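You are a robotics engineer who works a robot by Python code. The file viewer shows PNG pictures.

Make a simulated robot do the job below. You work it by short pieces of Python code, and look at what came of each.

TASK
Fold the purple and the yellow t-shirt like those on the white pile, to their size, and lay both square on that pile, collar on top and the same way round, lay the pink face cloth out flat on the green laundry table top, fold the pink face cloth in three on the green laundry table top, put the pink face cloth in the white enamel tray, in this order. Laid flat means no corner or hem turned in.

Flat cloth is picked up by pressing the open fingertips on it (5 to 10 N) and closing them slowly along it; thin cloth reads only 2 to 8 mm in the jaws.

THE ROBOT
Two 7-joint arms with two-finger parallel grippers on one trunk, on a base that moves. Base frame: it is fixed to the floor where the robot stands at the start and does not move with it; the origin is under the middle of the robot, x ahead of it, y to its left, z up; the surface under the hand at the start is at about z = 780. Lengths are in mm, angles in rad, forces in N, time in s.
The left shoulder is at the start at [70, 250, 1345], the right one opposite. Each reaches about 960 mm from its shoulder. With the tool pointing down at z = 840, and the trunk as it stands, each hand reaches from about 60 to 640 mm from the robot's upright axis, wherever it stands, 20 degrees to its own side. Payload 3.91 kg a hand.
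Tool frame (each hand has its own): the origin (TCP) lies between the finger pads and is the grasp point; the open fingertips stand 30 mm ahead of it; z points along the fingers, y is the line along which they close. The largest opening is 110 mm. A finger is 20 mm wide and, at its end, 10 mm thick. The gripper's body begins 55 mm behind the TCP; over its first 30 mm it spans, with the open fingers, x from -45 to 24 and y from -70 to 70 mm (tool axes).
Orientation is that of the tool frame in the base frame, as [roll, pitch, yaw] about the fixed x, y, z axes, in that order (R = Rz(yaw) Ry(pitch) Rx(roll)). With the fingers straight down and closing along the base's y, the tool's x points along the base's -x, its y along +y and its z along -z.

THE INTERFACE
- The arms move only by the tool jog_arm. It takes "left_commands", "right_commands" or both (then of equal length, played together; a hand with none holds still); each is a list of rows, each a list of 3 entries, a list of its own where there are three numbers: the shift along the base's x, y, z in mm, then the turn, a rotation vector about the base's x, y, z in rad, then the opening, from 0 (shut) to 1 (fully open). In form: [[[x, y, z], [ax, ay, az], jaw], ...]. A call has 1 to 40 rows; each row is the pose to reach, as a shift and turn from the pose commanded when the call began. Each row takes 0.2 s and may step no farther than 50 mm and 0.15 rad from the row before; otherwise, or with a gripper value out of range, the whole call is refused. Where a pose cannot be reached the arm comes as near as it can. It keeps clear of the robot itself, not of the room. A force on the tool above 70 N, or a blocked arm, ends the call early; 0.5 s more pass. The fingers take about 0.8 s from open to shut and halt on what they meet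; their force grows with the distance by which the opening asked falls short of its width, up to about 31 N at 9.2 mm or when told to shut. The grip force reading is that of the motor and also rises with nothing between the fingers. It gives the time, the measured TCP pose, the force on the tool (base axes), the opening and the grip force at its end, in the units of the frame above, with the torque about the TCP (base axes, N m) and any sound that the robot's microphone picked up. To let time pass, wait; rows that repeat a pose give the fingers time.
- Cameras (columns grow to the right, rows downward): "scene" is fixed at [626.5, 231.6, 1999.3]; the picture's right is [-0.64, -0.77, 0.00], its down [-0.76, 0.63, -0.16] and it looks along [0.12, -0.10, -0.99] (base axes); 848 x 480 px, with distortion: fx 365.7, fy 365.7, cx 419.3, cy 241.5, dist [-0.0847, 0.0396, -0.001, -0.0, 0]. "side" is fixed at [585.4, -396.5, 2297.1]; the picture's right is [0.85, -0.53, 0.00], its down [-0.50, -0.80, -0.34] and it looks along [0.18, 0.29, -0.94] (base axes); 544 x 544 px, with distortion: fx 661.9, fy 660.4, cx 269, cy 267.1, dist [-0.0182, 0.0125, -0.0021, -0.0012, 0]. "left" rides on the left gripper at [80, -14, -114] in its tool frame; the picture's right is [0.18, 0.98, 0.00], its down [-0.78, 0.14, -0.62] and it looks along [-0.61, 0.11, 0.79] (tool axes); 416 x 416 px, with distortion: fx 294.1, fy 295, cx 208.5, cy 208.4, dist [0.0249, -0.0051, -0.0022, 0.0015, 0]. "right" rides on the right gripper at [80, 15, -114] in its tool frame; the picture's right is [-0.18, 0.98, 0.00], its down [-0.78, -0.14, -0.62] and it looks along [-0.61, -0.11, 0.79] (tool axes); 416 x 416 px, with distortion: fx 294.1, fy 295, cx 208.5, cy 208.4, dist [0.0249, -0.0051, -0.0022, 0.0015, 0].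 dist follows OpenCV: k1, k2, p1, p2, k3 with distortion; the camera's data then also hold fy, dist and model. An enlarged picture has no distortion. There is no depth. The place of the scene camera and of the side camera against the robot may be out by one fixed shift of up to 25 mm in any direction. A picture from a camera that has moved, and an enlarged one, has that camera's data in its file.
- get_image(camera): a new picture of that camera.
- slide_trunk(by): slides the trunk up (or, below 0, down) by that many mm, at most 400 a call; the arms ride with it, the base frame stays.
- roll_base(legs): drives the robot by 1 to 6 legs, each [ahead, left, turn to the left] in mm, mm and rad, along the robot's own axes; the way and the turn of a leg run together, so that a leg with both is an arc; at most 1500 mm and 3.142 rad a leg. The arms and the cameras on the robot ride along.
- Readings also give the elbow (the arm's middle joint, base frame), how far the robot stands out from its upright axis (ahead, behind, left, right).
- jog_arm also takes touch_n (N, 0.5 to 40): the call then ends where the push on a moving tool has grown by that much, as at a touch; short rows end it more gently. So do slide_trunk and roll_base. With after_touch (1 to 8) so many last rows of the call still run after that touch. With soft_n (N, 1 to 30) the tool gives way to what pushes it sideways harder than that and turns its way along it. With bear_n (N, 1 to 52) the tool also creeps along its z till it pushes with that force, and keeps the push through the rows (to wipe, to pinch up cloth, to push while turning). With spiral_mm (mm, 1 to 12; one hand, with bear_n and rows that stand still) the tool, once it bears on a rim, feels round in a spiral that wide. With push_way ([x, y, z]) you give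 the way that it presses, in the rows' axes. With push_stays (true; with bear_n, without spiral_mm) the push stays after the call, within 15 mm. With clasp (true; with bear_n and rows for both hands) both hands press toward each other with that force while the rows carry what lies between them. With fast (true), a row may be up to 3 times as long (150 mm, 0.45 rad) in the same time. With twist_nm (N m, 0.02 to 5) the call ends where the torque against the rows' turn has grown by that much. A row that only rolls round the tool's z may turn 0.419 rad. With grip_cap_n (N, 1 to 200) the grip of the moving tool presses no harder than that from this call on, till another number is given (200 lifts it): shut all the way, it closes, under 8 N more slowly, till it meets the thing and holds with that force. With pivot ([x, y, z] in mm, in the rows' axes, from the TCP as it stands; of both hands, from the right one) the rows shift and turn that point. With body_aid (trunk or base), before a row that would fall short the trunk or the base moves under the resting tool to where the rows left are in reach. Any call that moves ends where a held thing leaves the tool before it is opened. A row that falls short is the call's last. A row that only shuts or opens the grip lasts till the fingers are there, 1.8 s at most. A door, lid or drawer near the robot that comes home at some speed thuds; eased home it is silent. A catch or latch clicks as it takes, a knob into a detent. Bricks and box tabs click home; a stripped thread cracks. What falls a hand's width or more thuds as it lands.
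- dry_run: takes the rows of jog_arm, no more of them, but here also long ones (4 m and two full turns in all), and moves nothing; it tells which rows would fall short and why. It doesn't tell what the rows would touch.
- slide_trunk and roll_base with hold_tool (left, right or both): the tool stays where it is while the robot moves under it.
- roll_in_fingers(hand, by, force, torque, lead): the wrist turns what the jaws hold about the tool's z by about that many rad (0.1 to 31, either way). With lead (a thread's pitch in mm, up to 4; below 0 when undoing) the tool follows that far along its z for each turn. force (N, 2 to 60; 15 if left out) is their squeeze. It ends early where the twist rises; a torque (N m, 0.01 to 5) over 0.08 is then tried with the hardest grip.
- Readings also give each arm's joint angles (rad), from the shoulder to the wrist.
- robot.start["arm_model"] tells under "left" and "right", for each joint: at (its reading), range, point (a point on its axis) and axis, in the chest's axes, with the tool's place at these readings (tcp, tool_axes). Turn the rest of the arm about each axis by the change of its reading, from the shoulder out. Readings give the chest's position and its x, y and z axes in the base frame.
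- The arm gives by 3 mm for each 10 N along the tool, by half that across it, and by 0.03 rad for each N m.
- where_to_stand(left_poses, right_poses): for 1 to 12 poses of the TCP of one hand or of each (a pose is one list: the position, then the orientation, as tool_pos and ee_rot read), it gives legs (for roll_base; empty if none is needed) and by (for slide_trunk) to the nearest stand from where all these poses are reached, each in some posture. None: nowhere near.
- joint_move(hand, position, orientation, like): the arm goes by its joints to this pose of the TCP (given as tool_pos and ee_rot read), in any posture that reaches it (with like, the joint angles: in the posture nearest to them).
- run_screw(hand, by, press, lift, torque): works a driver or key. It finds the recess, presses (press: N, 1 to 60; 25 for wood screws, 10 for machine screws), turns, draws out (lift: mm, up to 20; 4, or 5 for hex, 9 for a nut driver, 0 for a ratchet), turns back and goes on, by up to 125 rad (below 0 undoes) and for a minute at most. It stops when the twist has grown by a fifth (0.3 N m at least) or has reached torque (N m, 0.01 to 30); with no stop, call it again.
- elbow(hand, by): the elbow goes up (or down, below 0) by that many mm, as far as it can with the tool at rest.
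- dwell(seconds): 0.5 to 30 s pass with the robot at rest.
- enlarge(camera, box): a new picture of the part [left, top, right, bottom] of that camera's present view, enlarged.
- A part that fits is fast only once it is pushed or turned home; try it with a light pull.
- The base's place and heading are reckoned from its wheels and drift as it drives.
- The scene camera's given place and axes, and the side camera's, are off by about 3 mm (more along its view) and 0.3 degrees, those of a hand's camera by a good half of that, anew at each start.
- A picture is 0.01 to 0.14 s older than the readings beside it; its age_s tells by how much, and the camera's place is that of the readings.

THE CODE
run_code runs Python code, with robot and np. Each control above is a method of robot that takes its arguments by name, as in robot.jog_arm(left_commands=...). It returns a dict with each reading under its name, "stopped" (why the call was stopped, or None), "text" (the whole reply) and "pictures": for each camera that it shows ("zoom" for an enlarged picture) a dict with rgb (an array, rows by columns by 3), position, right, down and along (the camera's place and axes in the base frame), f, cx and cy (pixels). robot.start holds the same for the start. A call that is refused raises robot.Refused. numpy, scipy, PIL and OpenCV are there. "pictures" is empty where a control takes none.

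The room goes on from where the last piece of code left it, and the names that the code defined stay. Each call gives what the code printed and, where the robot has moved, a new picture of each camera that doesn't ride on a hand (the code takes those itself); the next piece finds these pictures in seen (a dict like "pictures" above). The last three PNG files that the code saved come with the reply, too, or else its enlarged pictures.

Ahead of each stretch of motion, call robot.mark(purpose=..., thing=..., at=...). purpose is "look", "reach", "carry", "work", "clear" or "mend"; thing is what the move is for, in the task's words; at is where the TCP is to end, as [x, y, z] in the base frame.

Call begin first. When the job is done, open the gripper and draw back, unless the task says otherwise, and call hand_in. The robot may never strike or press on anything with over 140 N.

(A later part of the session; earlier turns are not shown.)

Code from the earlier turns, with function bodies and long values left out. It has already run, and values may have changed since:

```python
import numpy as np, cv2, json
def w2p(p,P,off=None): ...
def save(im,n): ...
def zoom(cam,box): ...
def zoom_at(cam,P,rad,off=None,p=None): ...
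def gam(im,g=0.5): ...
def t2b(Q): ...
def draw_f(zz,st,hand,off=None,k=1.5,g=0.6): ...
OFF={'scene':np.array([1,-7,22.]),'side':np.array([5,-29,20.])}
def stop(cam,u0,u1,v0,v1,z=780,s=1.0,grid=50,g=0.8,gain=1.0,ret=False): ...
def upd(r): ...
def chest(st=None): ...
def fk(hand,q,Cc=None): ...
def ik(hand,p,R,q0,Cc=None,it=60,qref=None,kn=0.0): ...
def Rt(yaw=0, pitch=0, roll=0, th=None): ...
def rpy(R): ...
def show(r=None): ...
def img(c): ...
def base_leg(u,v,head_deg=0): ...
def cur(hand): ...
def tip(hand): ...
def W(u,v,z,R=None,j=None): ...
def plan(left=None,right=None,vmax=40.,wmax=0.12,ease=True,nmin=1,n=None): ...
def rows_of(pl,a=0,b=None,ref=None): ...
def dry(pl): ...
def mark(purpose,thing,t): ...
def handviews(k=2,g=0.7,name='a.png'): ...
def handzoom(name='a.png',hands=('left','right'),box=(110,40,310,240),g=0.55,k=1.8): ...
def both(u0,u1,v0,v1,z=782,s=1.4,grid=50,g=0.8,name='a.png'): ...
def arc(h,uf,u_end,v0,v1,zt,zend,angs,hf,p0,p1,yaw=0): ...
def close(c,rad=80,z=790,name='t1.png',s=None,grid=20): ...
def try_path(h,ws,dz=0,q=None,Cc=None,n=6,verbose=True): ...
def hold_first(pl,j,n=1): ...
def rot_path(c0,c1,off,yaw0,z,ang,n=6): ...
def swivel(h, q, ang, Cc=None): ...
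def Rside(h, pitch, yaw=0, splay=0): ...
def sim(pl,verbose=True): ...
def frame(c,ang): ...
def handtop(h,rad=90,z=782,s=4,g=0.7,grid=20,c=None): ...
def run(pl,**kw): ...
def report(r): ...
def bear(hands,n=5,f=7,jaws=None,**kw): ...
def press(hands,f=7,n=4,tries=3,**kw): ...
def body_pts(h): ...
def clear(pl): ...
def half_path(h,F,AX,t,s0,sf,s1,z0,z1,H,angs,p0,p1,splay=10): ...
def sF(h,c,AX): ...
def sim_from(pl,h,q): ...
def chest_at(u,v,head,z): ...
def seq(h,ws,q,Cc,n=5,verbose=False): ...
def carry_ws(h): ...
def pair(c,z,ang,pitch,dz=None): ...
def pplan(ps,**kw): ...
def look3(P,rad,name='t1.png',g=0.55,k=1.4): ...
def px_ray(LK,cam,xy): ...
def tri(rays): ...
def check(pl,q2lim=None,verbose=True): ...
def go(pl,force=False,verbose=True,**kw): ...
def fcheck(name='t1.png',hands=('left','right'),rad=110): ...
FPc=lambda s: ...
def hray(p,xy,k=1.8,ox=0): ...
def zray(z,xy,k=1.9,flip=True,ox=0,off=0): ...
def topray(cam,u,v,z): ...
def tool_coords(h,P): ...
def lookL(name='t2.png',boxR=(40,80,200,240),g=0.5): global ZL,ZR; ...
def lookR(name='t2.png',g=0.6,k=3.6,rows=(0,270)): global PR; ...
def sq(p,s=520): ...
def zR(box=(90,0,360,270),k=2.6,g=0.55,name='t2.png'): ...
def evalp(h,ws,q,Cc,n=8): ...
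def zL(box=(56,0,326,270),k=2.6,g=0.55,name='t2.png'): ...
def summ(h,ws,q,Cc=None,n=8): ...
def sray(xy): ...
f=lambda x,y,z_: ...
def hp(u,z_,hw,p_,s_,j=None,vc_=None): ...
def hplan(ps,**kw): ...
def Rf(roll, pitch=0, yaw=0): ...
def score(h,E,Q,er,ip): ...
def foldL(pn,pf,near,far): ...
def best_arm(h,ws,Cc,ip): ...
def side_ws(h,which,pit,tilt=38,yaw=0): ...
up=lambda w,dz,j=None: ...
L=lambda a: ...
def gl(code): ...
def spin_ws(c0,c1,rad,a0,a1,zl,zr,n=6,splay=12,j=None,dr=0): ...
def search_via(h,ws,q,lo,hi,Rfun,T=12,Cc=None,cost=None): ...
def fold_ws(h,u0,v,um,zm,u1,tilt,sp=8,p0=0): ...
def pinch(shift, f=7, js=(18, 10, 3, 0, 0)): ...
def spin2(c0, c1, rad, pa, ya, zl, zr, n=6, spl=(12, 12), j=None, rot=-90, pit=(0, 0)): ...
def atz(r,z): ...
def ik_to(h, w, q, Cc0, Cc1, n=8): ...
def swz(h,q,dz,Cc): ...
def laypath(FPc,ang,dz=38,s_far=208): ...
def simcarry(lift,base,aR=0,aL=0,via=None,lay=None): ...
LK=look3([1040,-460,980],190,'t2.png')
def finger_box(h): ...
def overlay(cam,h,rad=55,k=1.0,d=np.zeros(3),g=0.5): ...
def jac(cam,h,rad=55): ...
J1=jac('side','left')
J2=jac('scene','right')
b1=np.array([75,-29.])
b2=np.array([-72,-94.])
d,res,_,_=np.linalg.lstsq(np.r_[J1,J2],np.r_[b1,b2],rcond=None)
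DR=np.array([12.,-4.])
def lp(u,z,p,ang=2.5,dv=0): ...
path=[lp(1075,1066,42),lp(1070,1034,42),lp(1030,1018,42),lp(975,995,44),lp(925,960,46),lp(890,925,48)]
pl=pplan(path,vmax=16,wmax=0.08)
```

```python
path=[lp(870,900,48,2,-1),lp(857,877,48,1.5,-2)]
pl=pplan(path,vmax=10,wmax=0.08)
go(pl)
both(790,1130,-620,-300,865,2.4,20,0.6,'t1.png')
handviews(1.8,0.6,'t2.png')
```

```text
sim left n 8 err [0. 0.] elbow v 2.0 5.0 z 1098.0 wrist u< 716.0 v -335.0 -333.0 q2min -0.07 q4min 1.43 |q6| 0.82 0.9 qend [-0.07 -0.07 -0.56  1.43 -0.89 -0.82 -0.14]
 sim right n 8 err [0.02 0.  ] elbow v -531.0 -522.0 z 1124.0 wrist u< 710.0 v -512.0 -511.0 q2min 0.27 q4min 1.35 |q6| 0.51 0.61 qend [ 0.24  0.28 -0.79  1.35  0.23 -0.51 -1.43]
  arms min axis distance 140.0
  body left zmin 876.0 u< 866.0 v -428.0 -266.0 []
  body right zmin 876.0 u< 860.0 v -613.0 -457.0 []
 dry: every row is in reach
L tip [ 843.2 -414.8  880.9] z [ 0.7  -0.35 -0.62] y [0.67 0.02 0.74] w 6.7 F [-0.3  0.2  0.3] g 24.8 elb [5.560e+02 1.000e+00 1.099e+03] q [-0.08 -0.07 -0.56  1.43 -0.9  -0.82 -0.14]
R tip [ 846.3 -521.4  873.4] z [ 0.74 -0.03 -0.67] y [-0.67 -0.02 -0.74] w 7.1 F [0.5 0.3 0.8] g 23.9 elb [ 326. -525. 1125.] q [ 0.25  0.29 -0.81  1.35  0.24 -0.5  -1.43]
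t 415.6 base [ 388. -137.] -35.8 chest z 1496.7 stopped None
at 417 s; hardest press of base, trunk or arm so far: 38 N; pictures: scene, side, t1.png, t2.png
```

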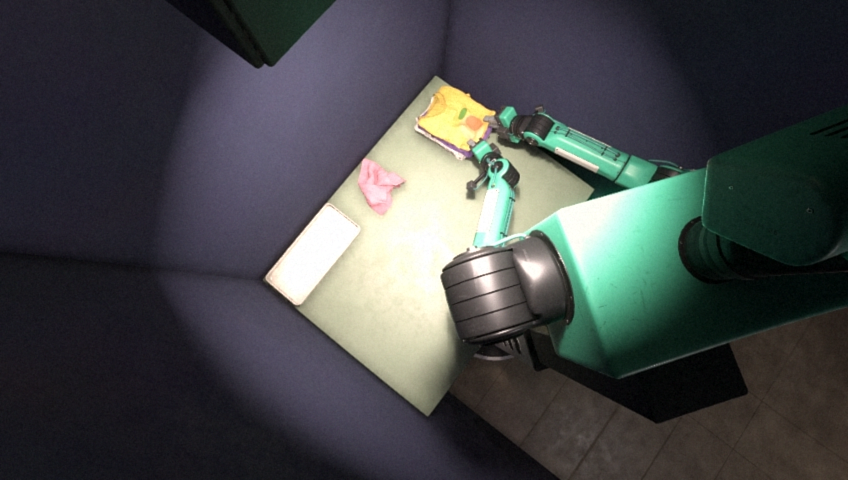

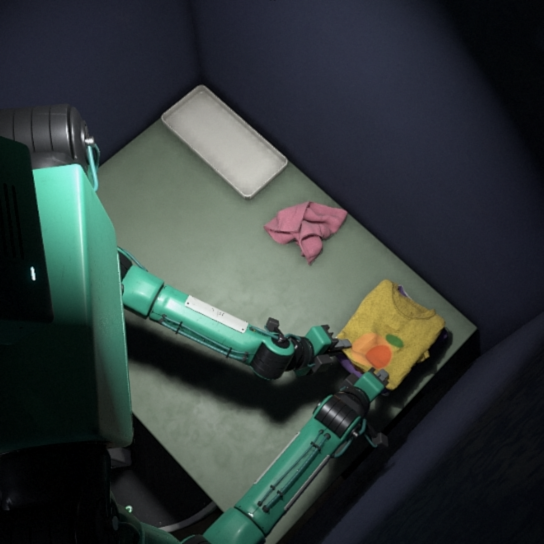

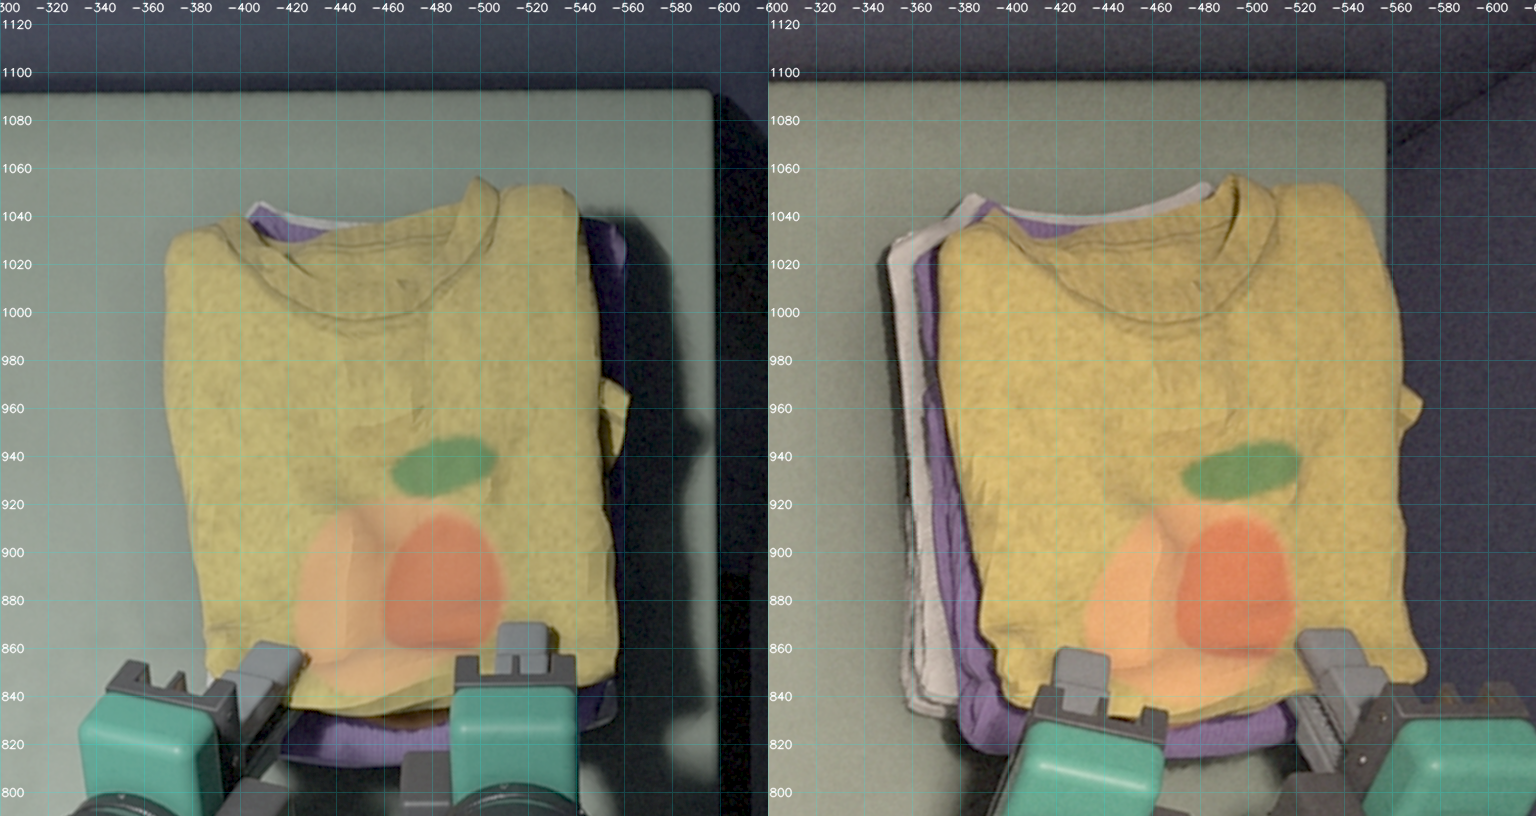

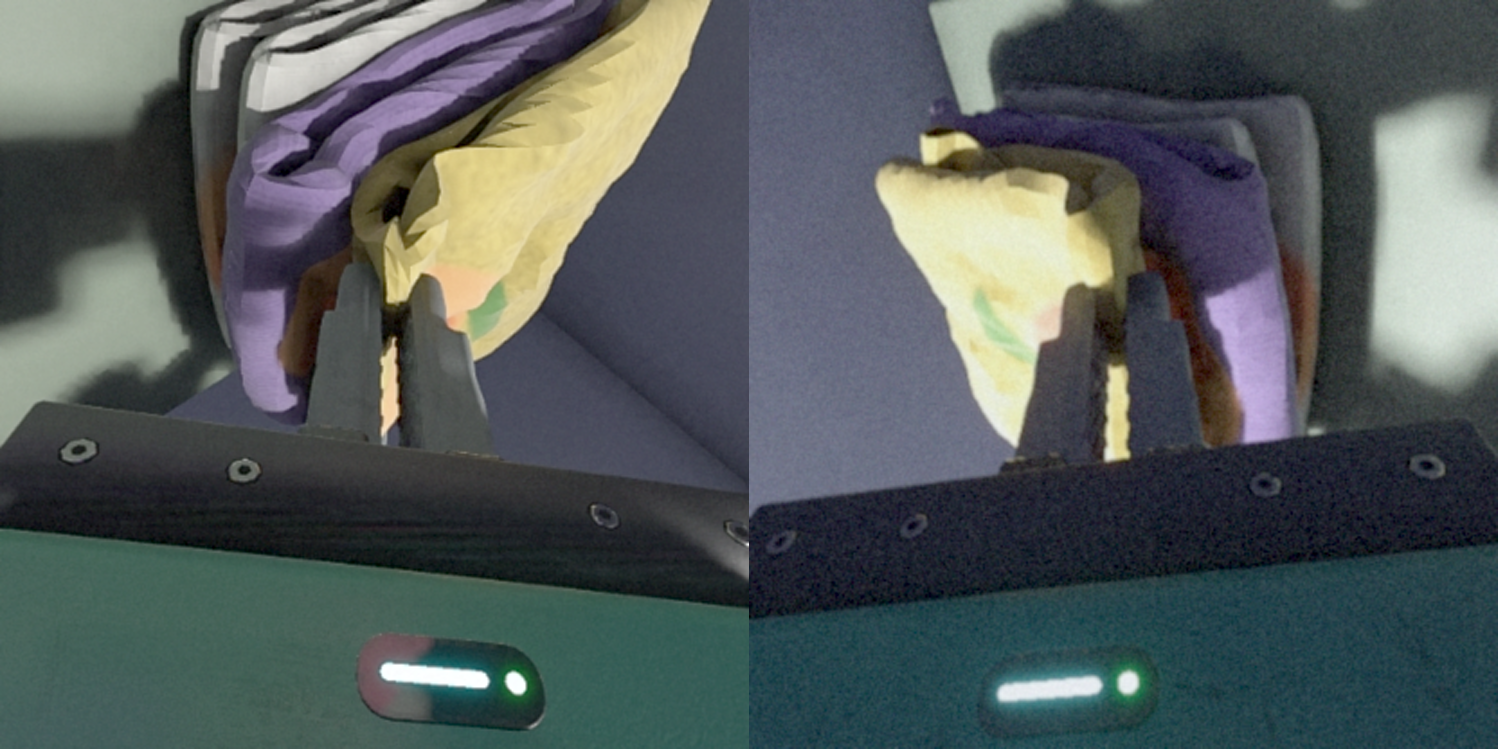

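```python
mark('clear','yellow t-shirt',[770,-500,960])
path=[lp(856,880,48,1.5,-2),lp(830,887,48,1.5,-2),lp(785,935,46,0,4),lp(760,965,40,-8,25)]
pl=pplan(path,vmax=20,wmax=0.08)
hold_first(pl,22,2)
go(pl)
both(790,1130,-620,-300,870,2.4,20,0.6,'t1.png')
handviews(1.8,0.6,'t2.png')
```

```text
sim left n 12 err [0. 0.] elbow v 2.0 61.0 z 1099.0 wrist u< 685.0 v -335.0 -291.0 q2min -0.09 q4min 1.43 |q6| 0.82 1.03 qend [-0.23  0.   -0.65  1.87 -0.58 -1.03 -0.51]
 sim right n 12 err [0. 0.] elbow v -533.0 -500.0 z 1120.0 wrist u< 680.0 v -513.0 -465.0 q2min 0.29 q4min 1.35 |q6| 0.5 0.99 qend [ 0.01  0.37 -0.68  1.89  0.04 -0.99 -1.23]
  arms min axis distance 140.0
  body left zmin 875.0 u< 836.0 v -429.0 -222.0 []
  body right zmin 876.0 u< 830.0 v -615.0 -405.0 []
 dry: every row is in reach
L tip [ 755.5 -392.6  969.3] z [ 0.54 -0.46 -0.71] y [ 0.75 -0.11  0.65] w 21.6 F [-0.6  0.  -0.1] g 0.1 elb [ 521.   62. 1103.] q [-0.23  0.01 -0.65  1.87 -0.58 -1.02 -0.5 ]
R tip [ 740.7 -496.8  960.2] z [ 0.63 -0.14 -0.76] y [-0.76  0.11 -0.64] w 22.3 F [0.5 0.2 0.7] g 0.0 elb [ 232. -493. 1118.] q [-0.    0.36 -0.66  1.88  0.03 -0.99 -1.25]
t 425.3 base [ 388. -137.] -35.8 chest z 1496.4 stopped None
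at 425 s; hardest press of base, trunk or arm so far: 38 N; pictures: scene, side, t1.png, t2.png
```

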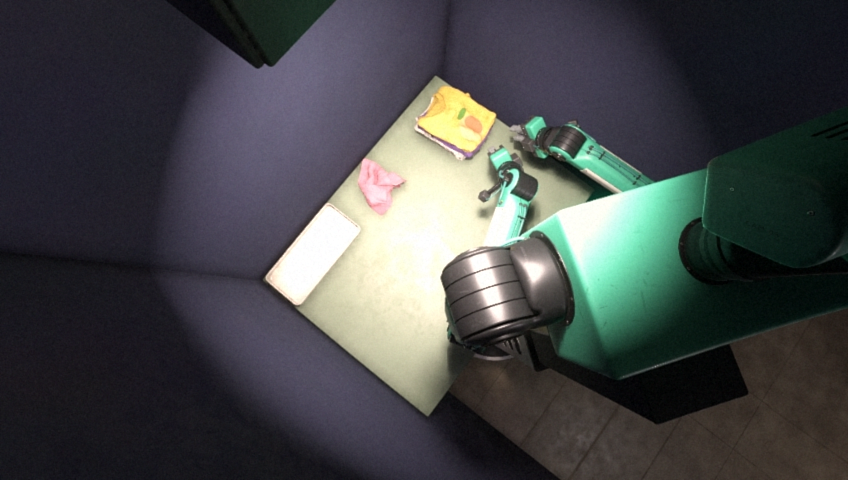

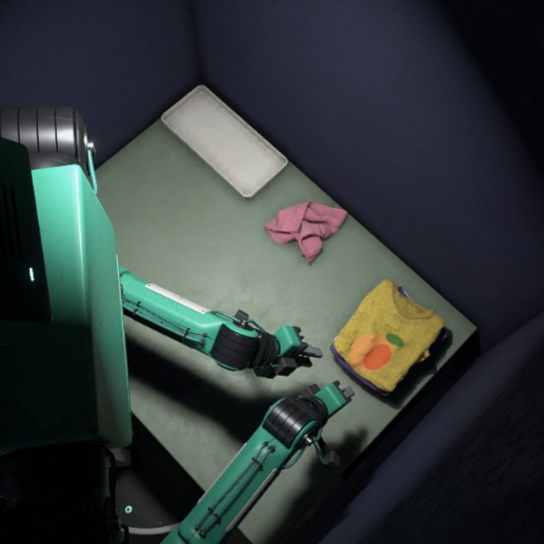

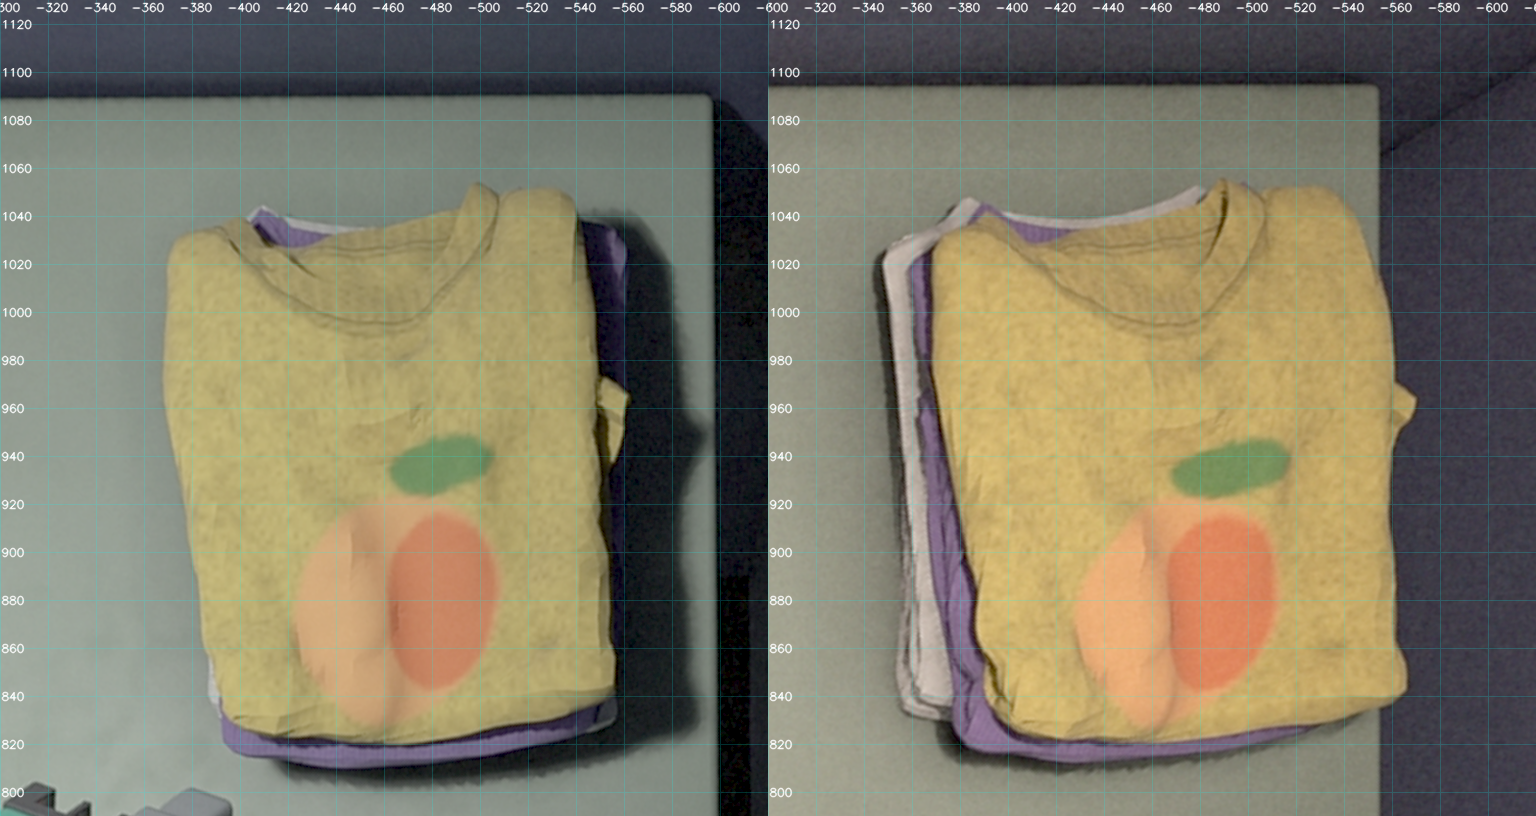

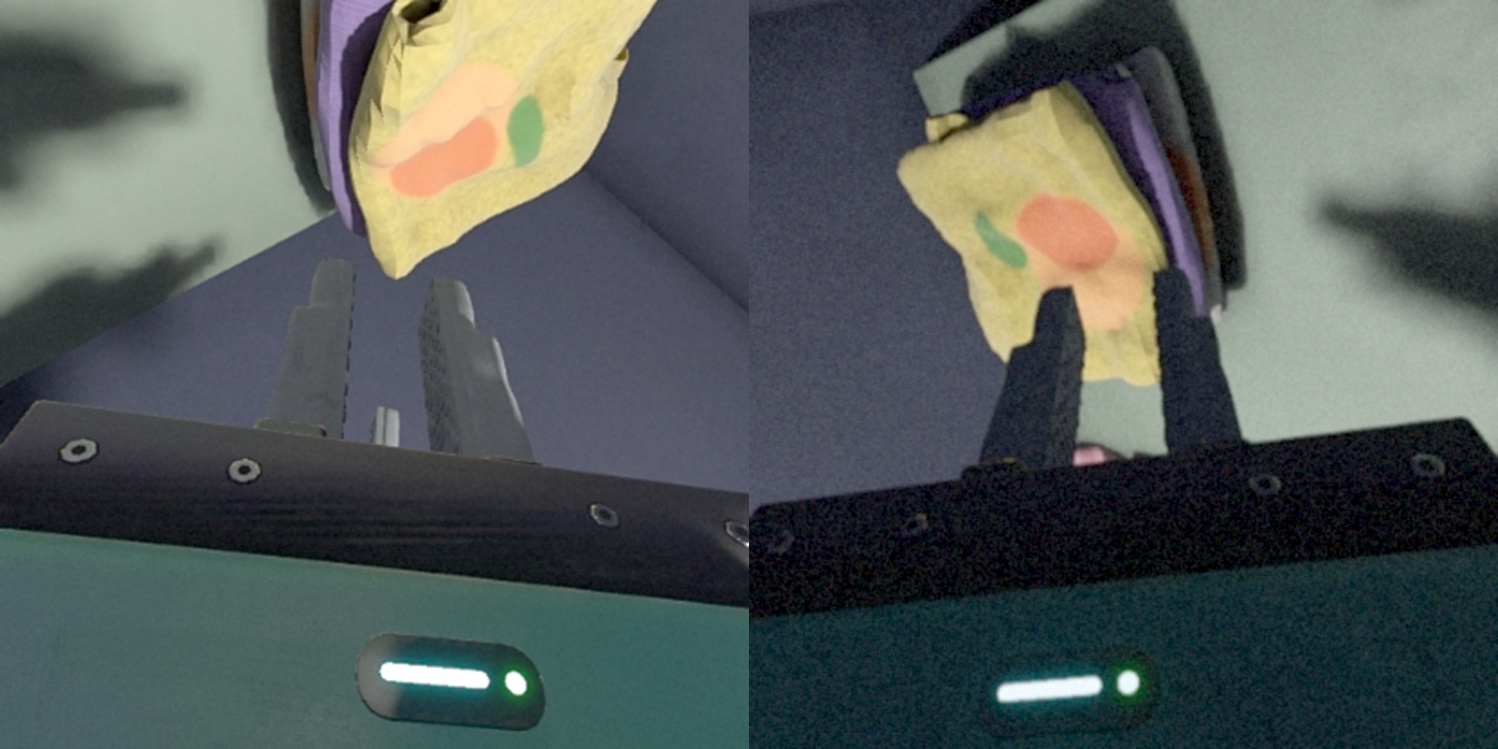

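```python
both(910,1140,-240,-20,790,3.6,20,0.7,'t1.png')
LK=look3([1030,-130,795],135,'t2.png',g=0.7)
```

```text
at 425 s; hardest press of base, trunk or arm so far: 38 N; pictures: t1.png, t2.png
```

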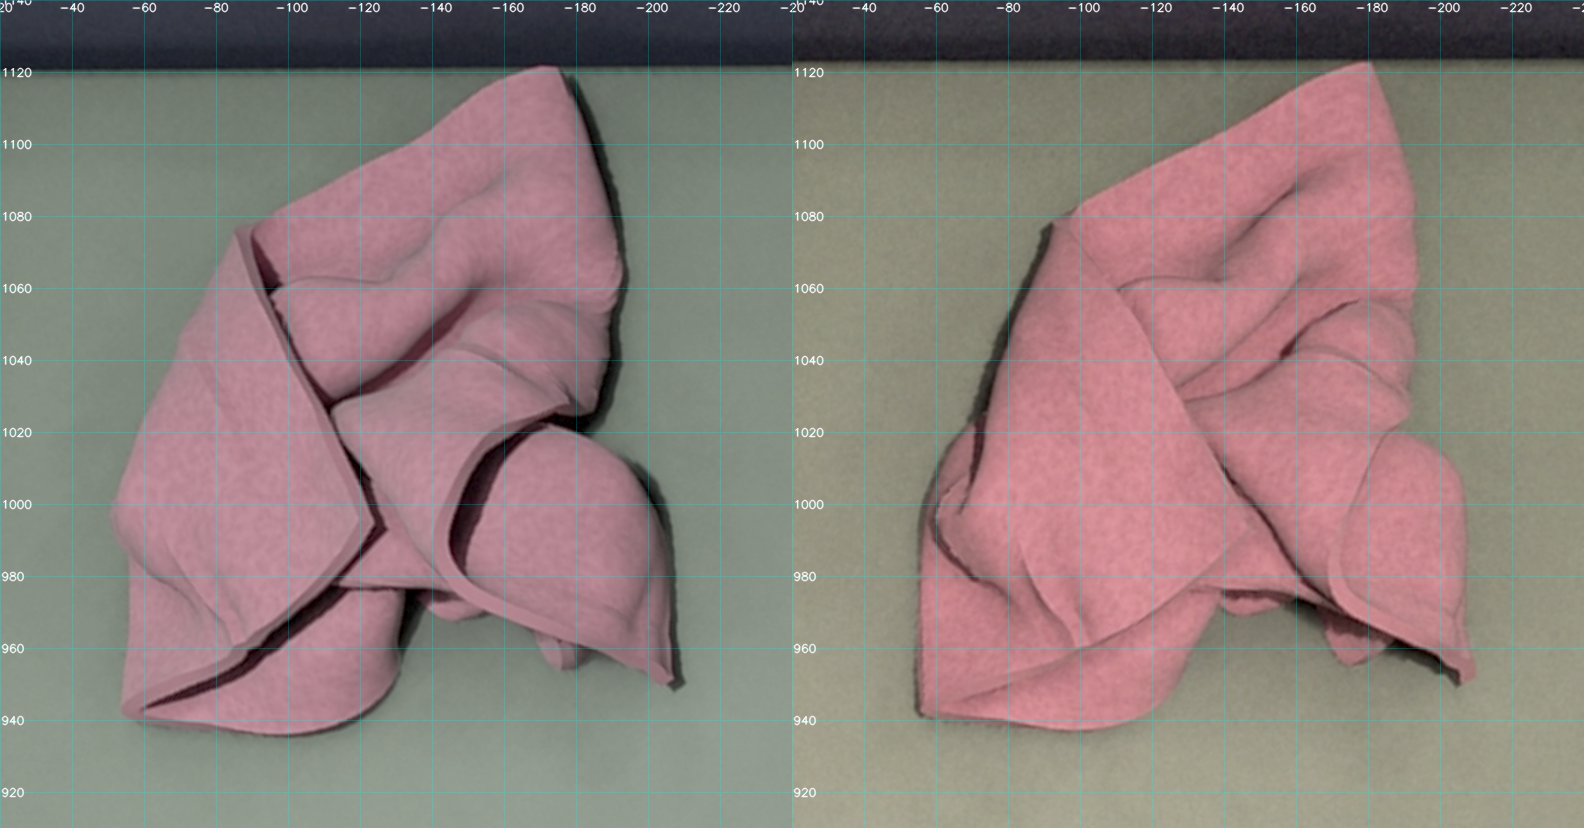

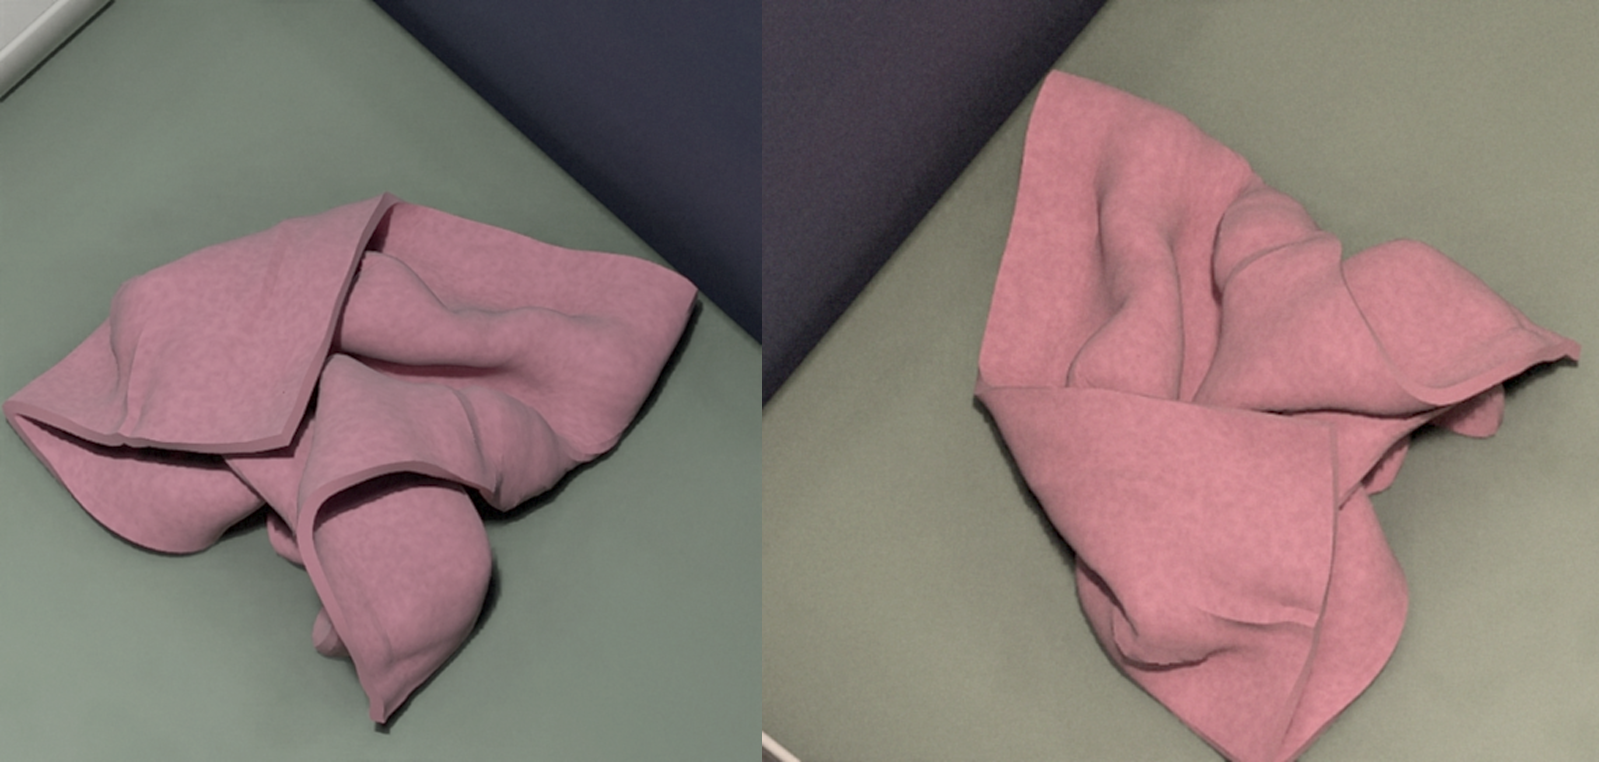

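```python
LK1=look3([975,-170,795],60,'t1.png',g=0.6)
LK2=look3([1075,-165,790],65,'t2.png',g=0.6)
LK3=look3([975,-95,800],65,'t3.png',g=0.6)
```

```text
at 425 s; hardest press of base, trunk or arm so far: 38 N; pictures: t1.png, t2.png, t3.png
```

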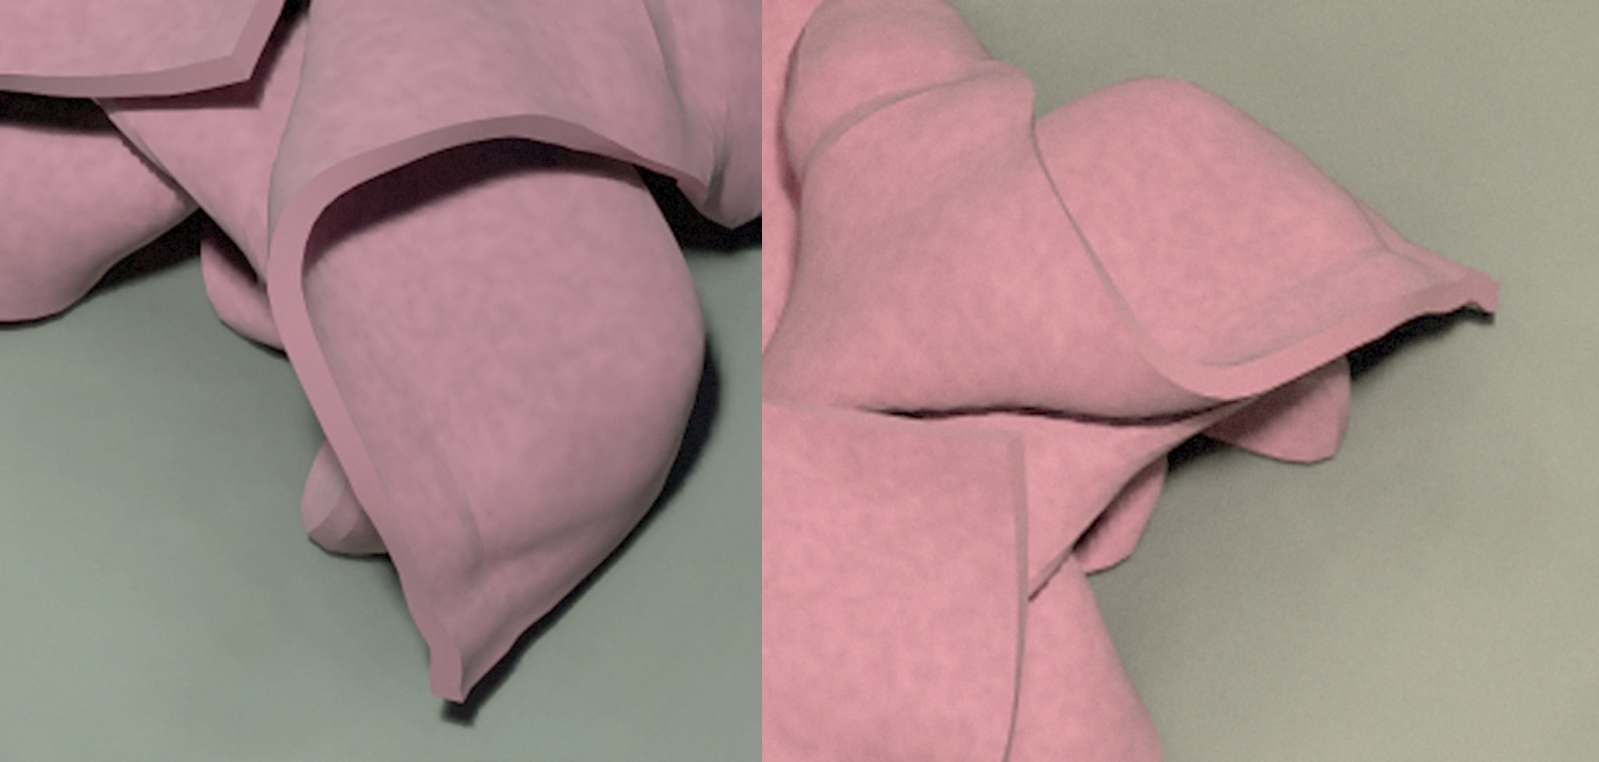

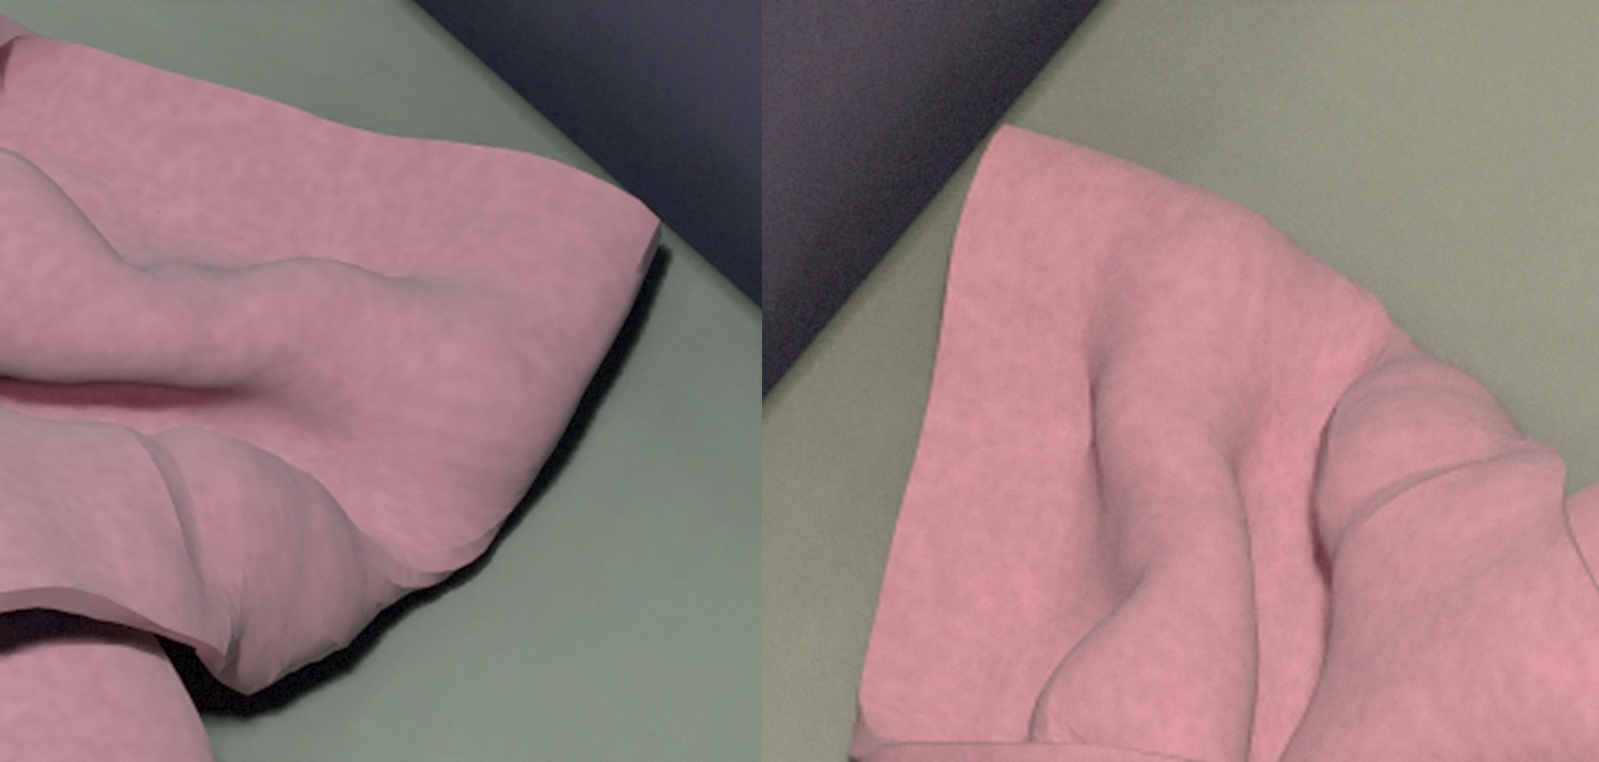

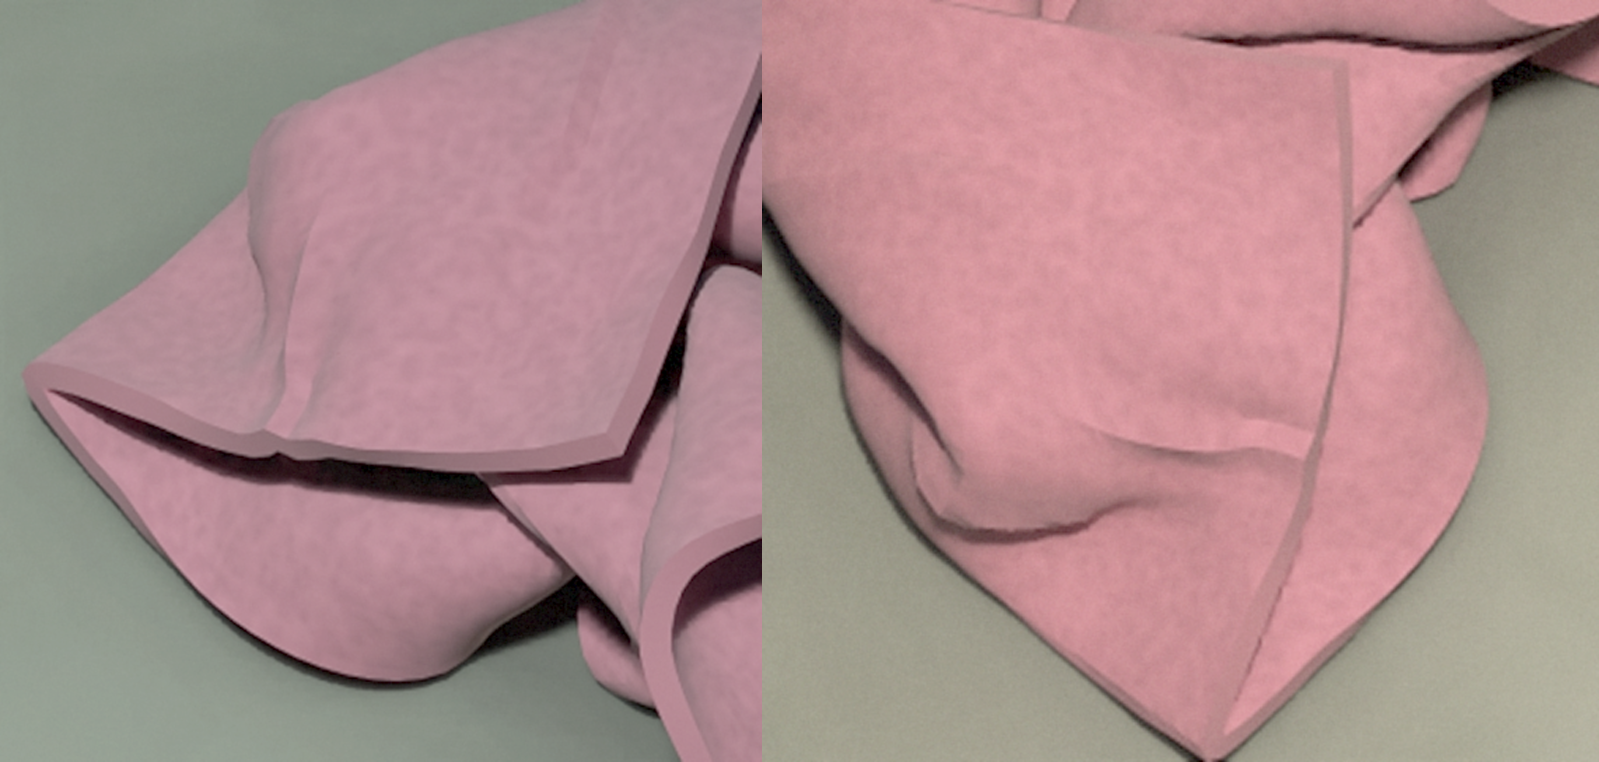

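```python
print('B',tri([px_ray(LK1,'side',(447,697)),px_ray(LK1,'scene',(1497,297))]))
print('A',tri([px_ray(LK3,'side',(612,432)),px_ray(LK3,'scene',(1338,66))]))
print('lobe',tri([px_ray(LK1,'side',(310,535)),px_ray(LK1,'scene',(1333,458))]))
print('arch',tri([px_ray(LK1,'side',(280,235)),px_ray(LK1,'scene',(1195,385))]))
print('crease',tri([px_ray(LK1,'side',(483,560)),px_ray(LK1,'scene',(1388,252))]))
mark('reach','pink face cloth',[950,-207,790])
r=upd(robot.roll_base(legs=[base_leg(322,-122,0)])); report(r); show()
handviews(1.8,0.7,'t1.png')
save(np.hstack([overlay('scene','left'),overlay('scene','right')]),'t2.png')
save(np.hstack([overlay('side','left'),overlay('side','right')]),'t3.png')
```

```text
B (array([ 949.1, -206.6,  795.8]), np.float64(0.3))
A (array([ 977.1, -136.6,  848. ]), np.float64(0.0))
lobe (array([ 955.4, -175.3,  785.2]), np.float64(0.1))
arch (array([ 962.5, -158.3,  848.3]), np.float64(0.4))
crease (array([ 962.6, -199.2,  808.2]), np.float64(0.4))
L tip [ 770.1 -108.7  968.8] z [ 0.7  -0.05 -0.71] y [0.68 0.36 0.65] w 21.6 F [-0.2 -0.4  0.2] g 0.1 elb [ 313.  119. 1103.] q [-0.23  0.   -0.65  1.87 -0.58 -1.02 -0.51]
R tip [ 819.7 -200.6  959.9] z [ 0.59  0.26 -0.76] y [-0.67 -0.36 -0.64] w 22.3 F [0.1 0.3 0.5] g 0.1 elb [ 407. -498. 1118.] q [-0.    0.36 -0.66  1.88  0.03 -0.99 -1.25]
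t 427.6 base [ 318. -120.] 0.4 chest z 1496.4 stopped None
at 428 s; hardest press of base, trunk or arm so far: 38 N; pictures: scene, side, t1.png, t2.png, t3.png
```

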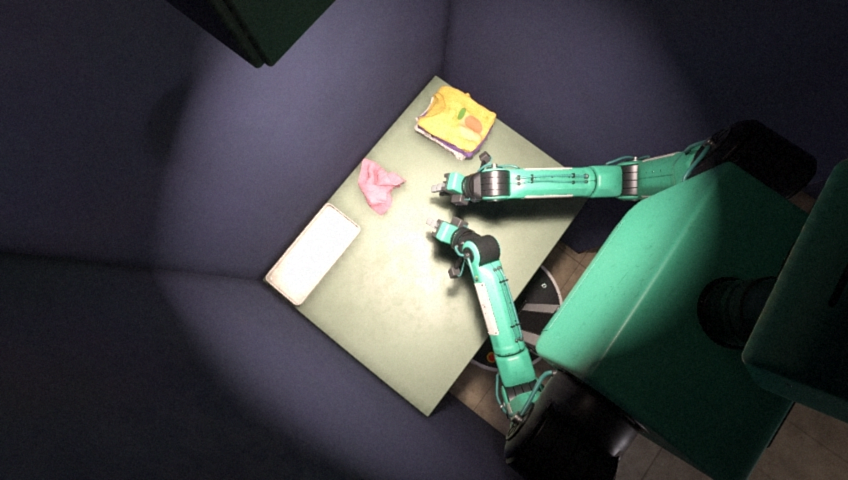

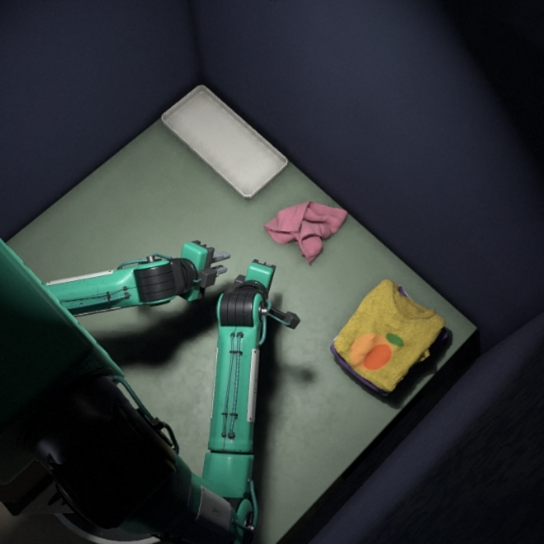

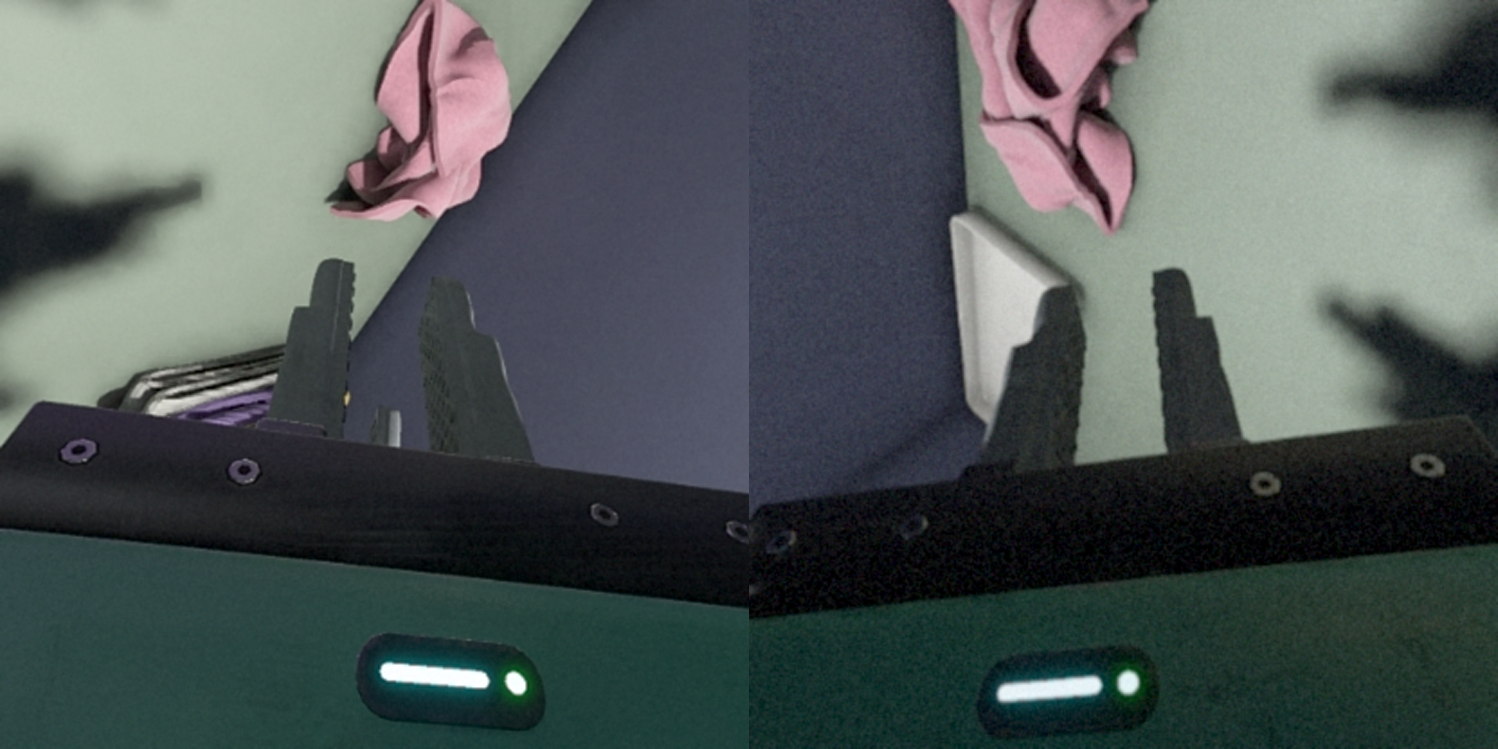

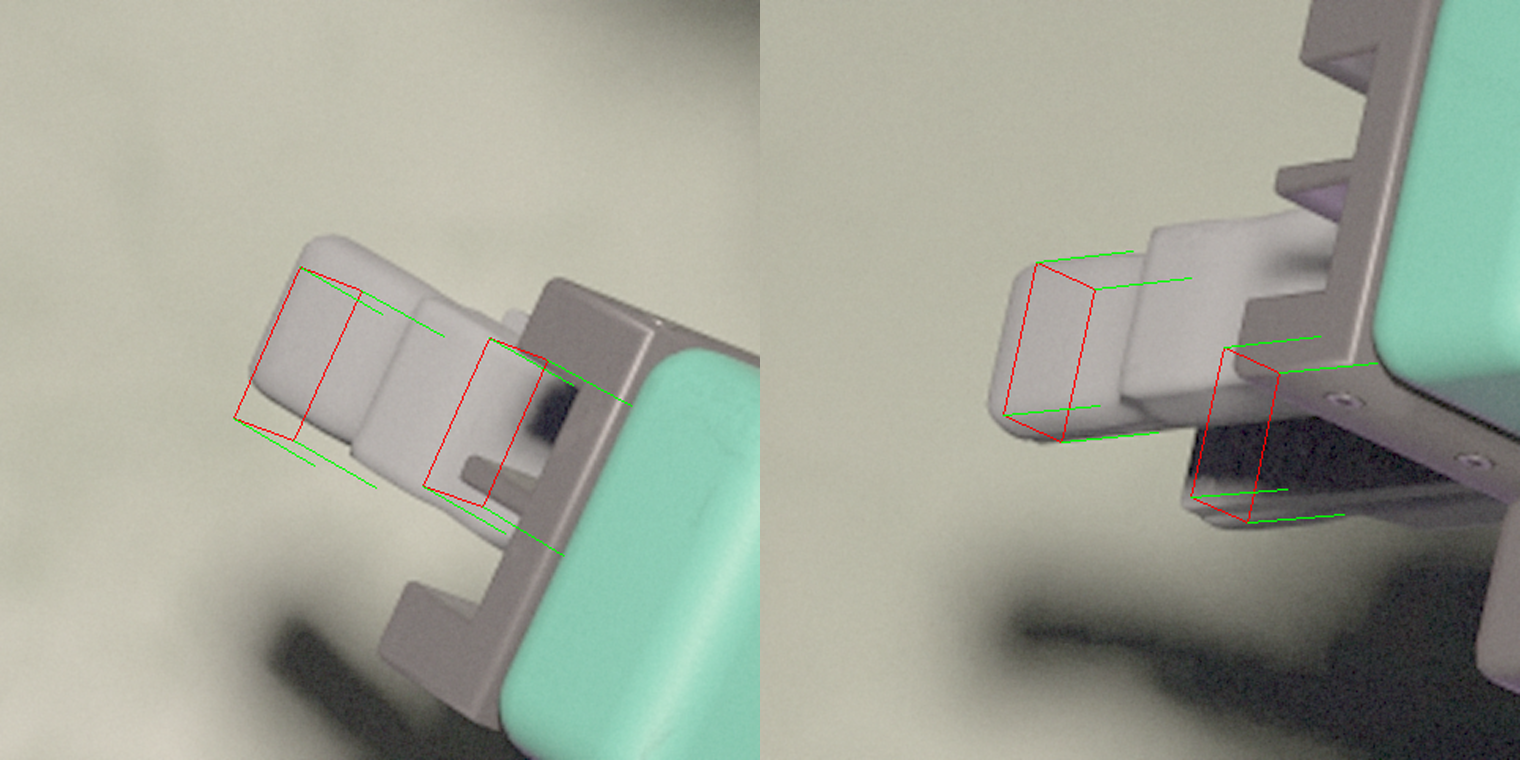

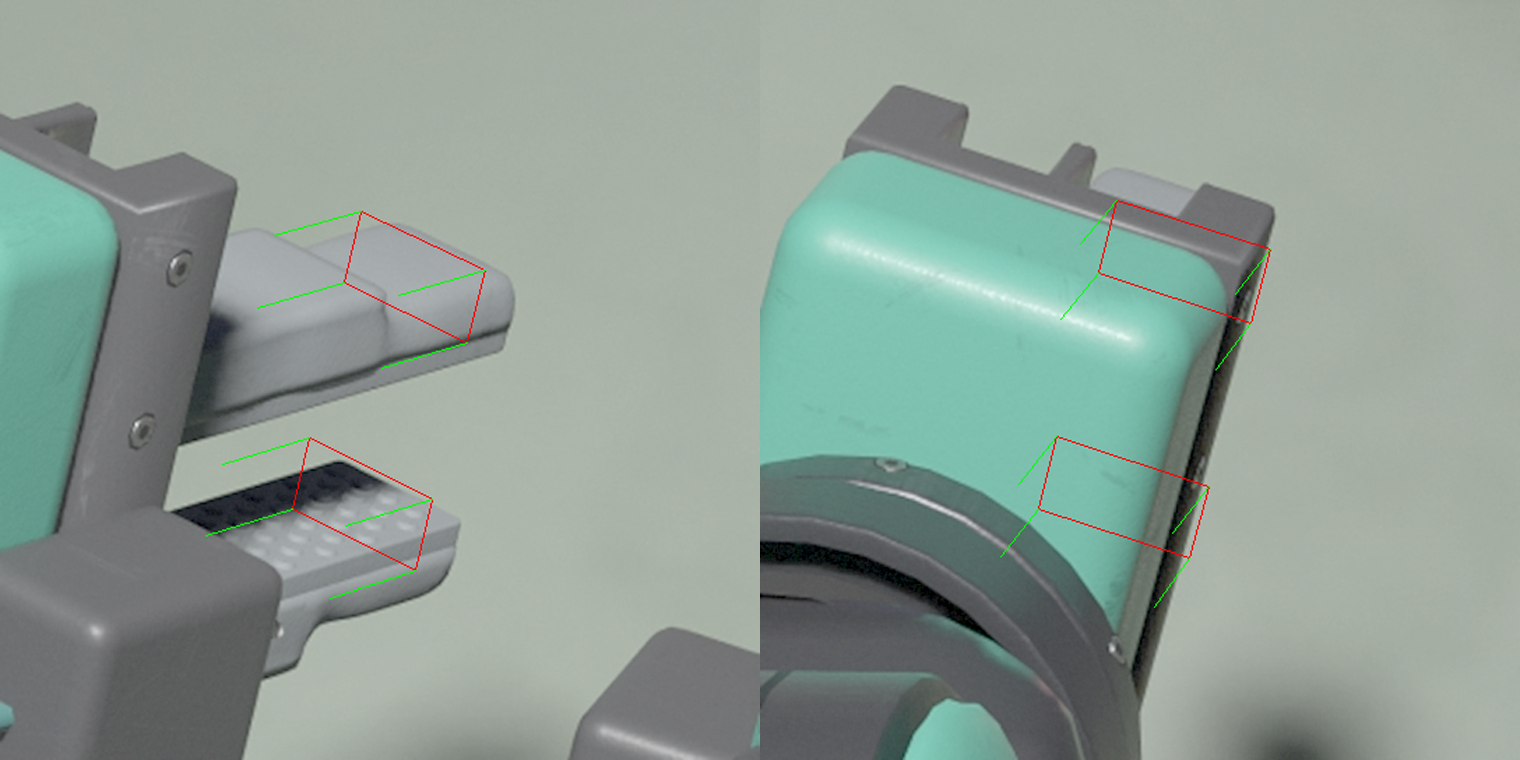

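```python
zl_=zoom('left',(160,0,300,140)); zr2=zoom('right',(100,0,240,140))
save(np.hstack([cv2.resize(gam(z_['rgb'],0.8),None,fx=1.9,fy=1.9,interpolation=cv2.INTER_CUBIC) for z_ in (zl_,zr2)]),'t1.png')
```

```text
at 428 s; hardest press of base, trunk or arm so far: 38 N; pictures: t1.png
```

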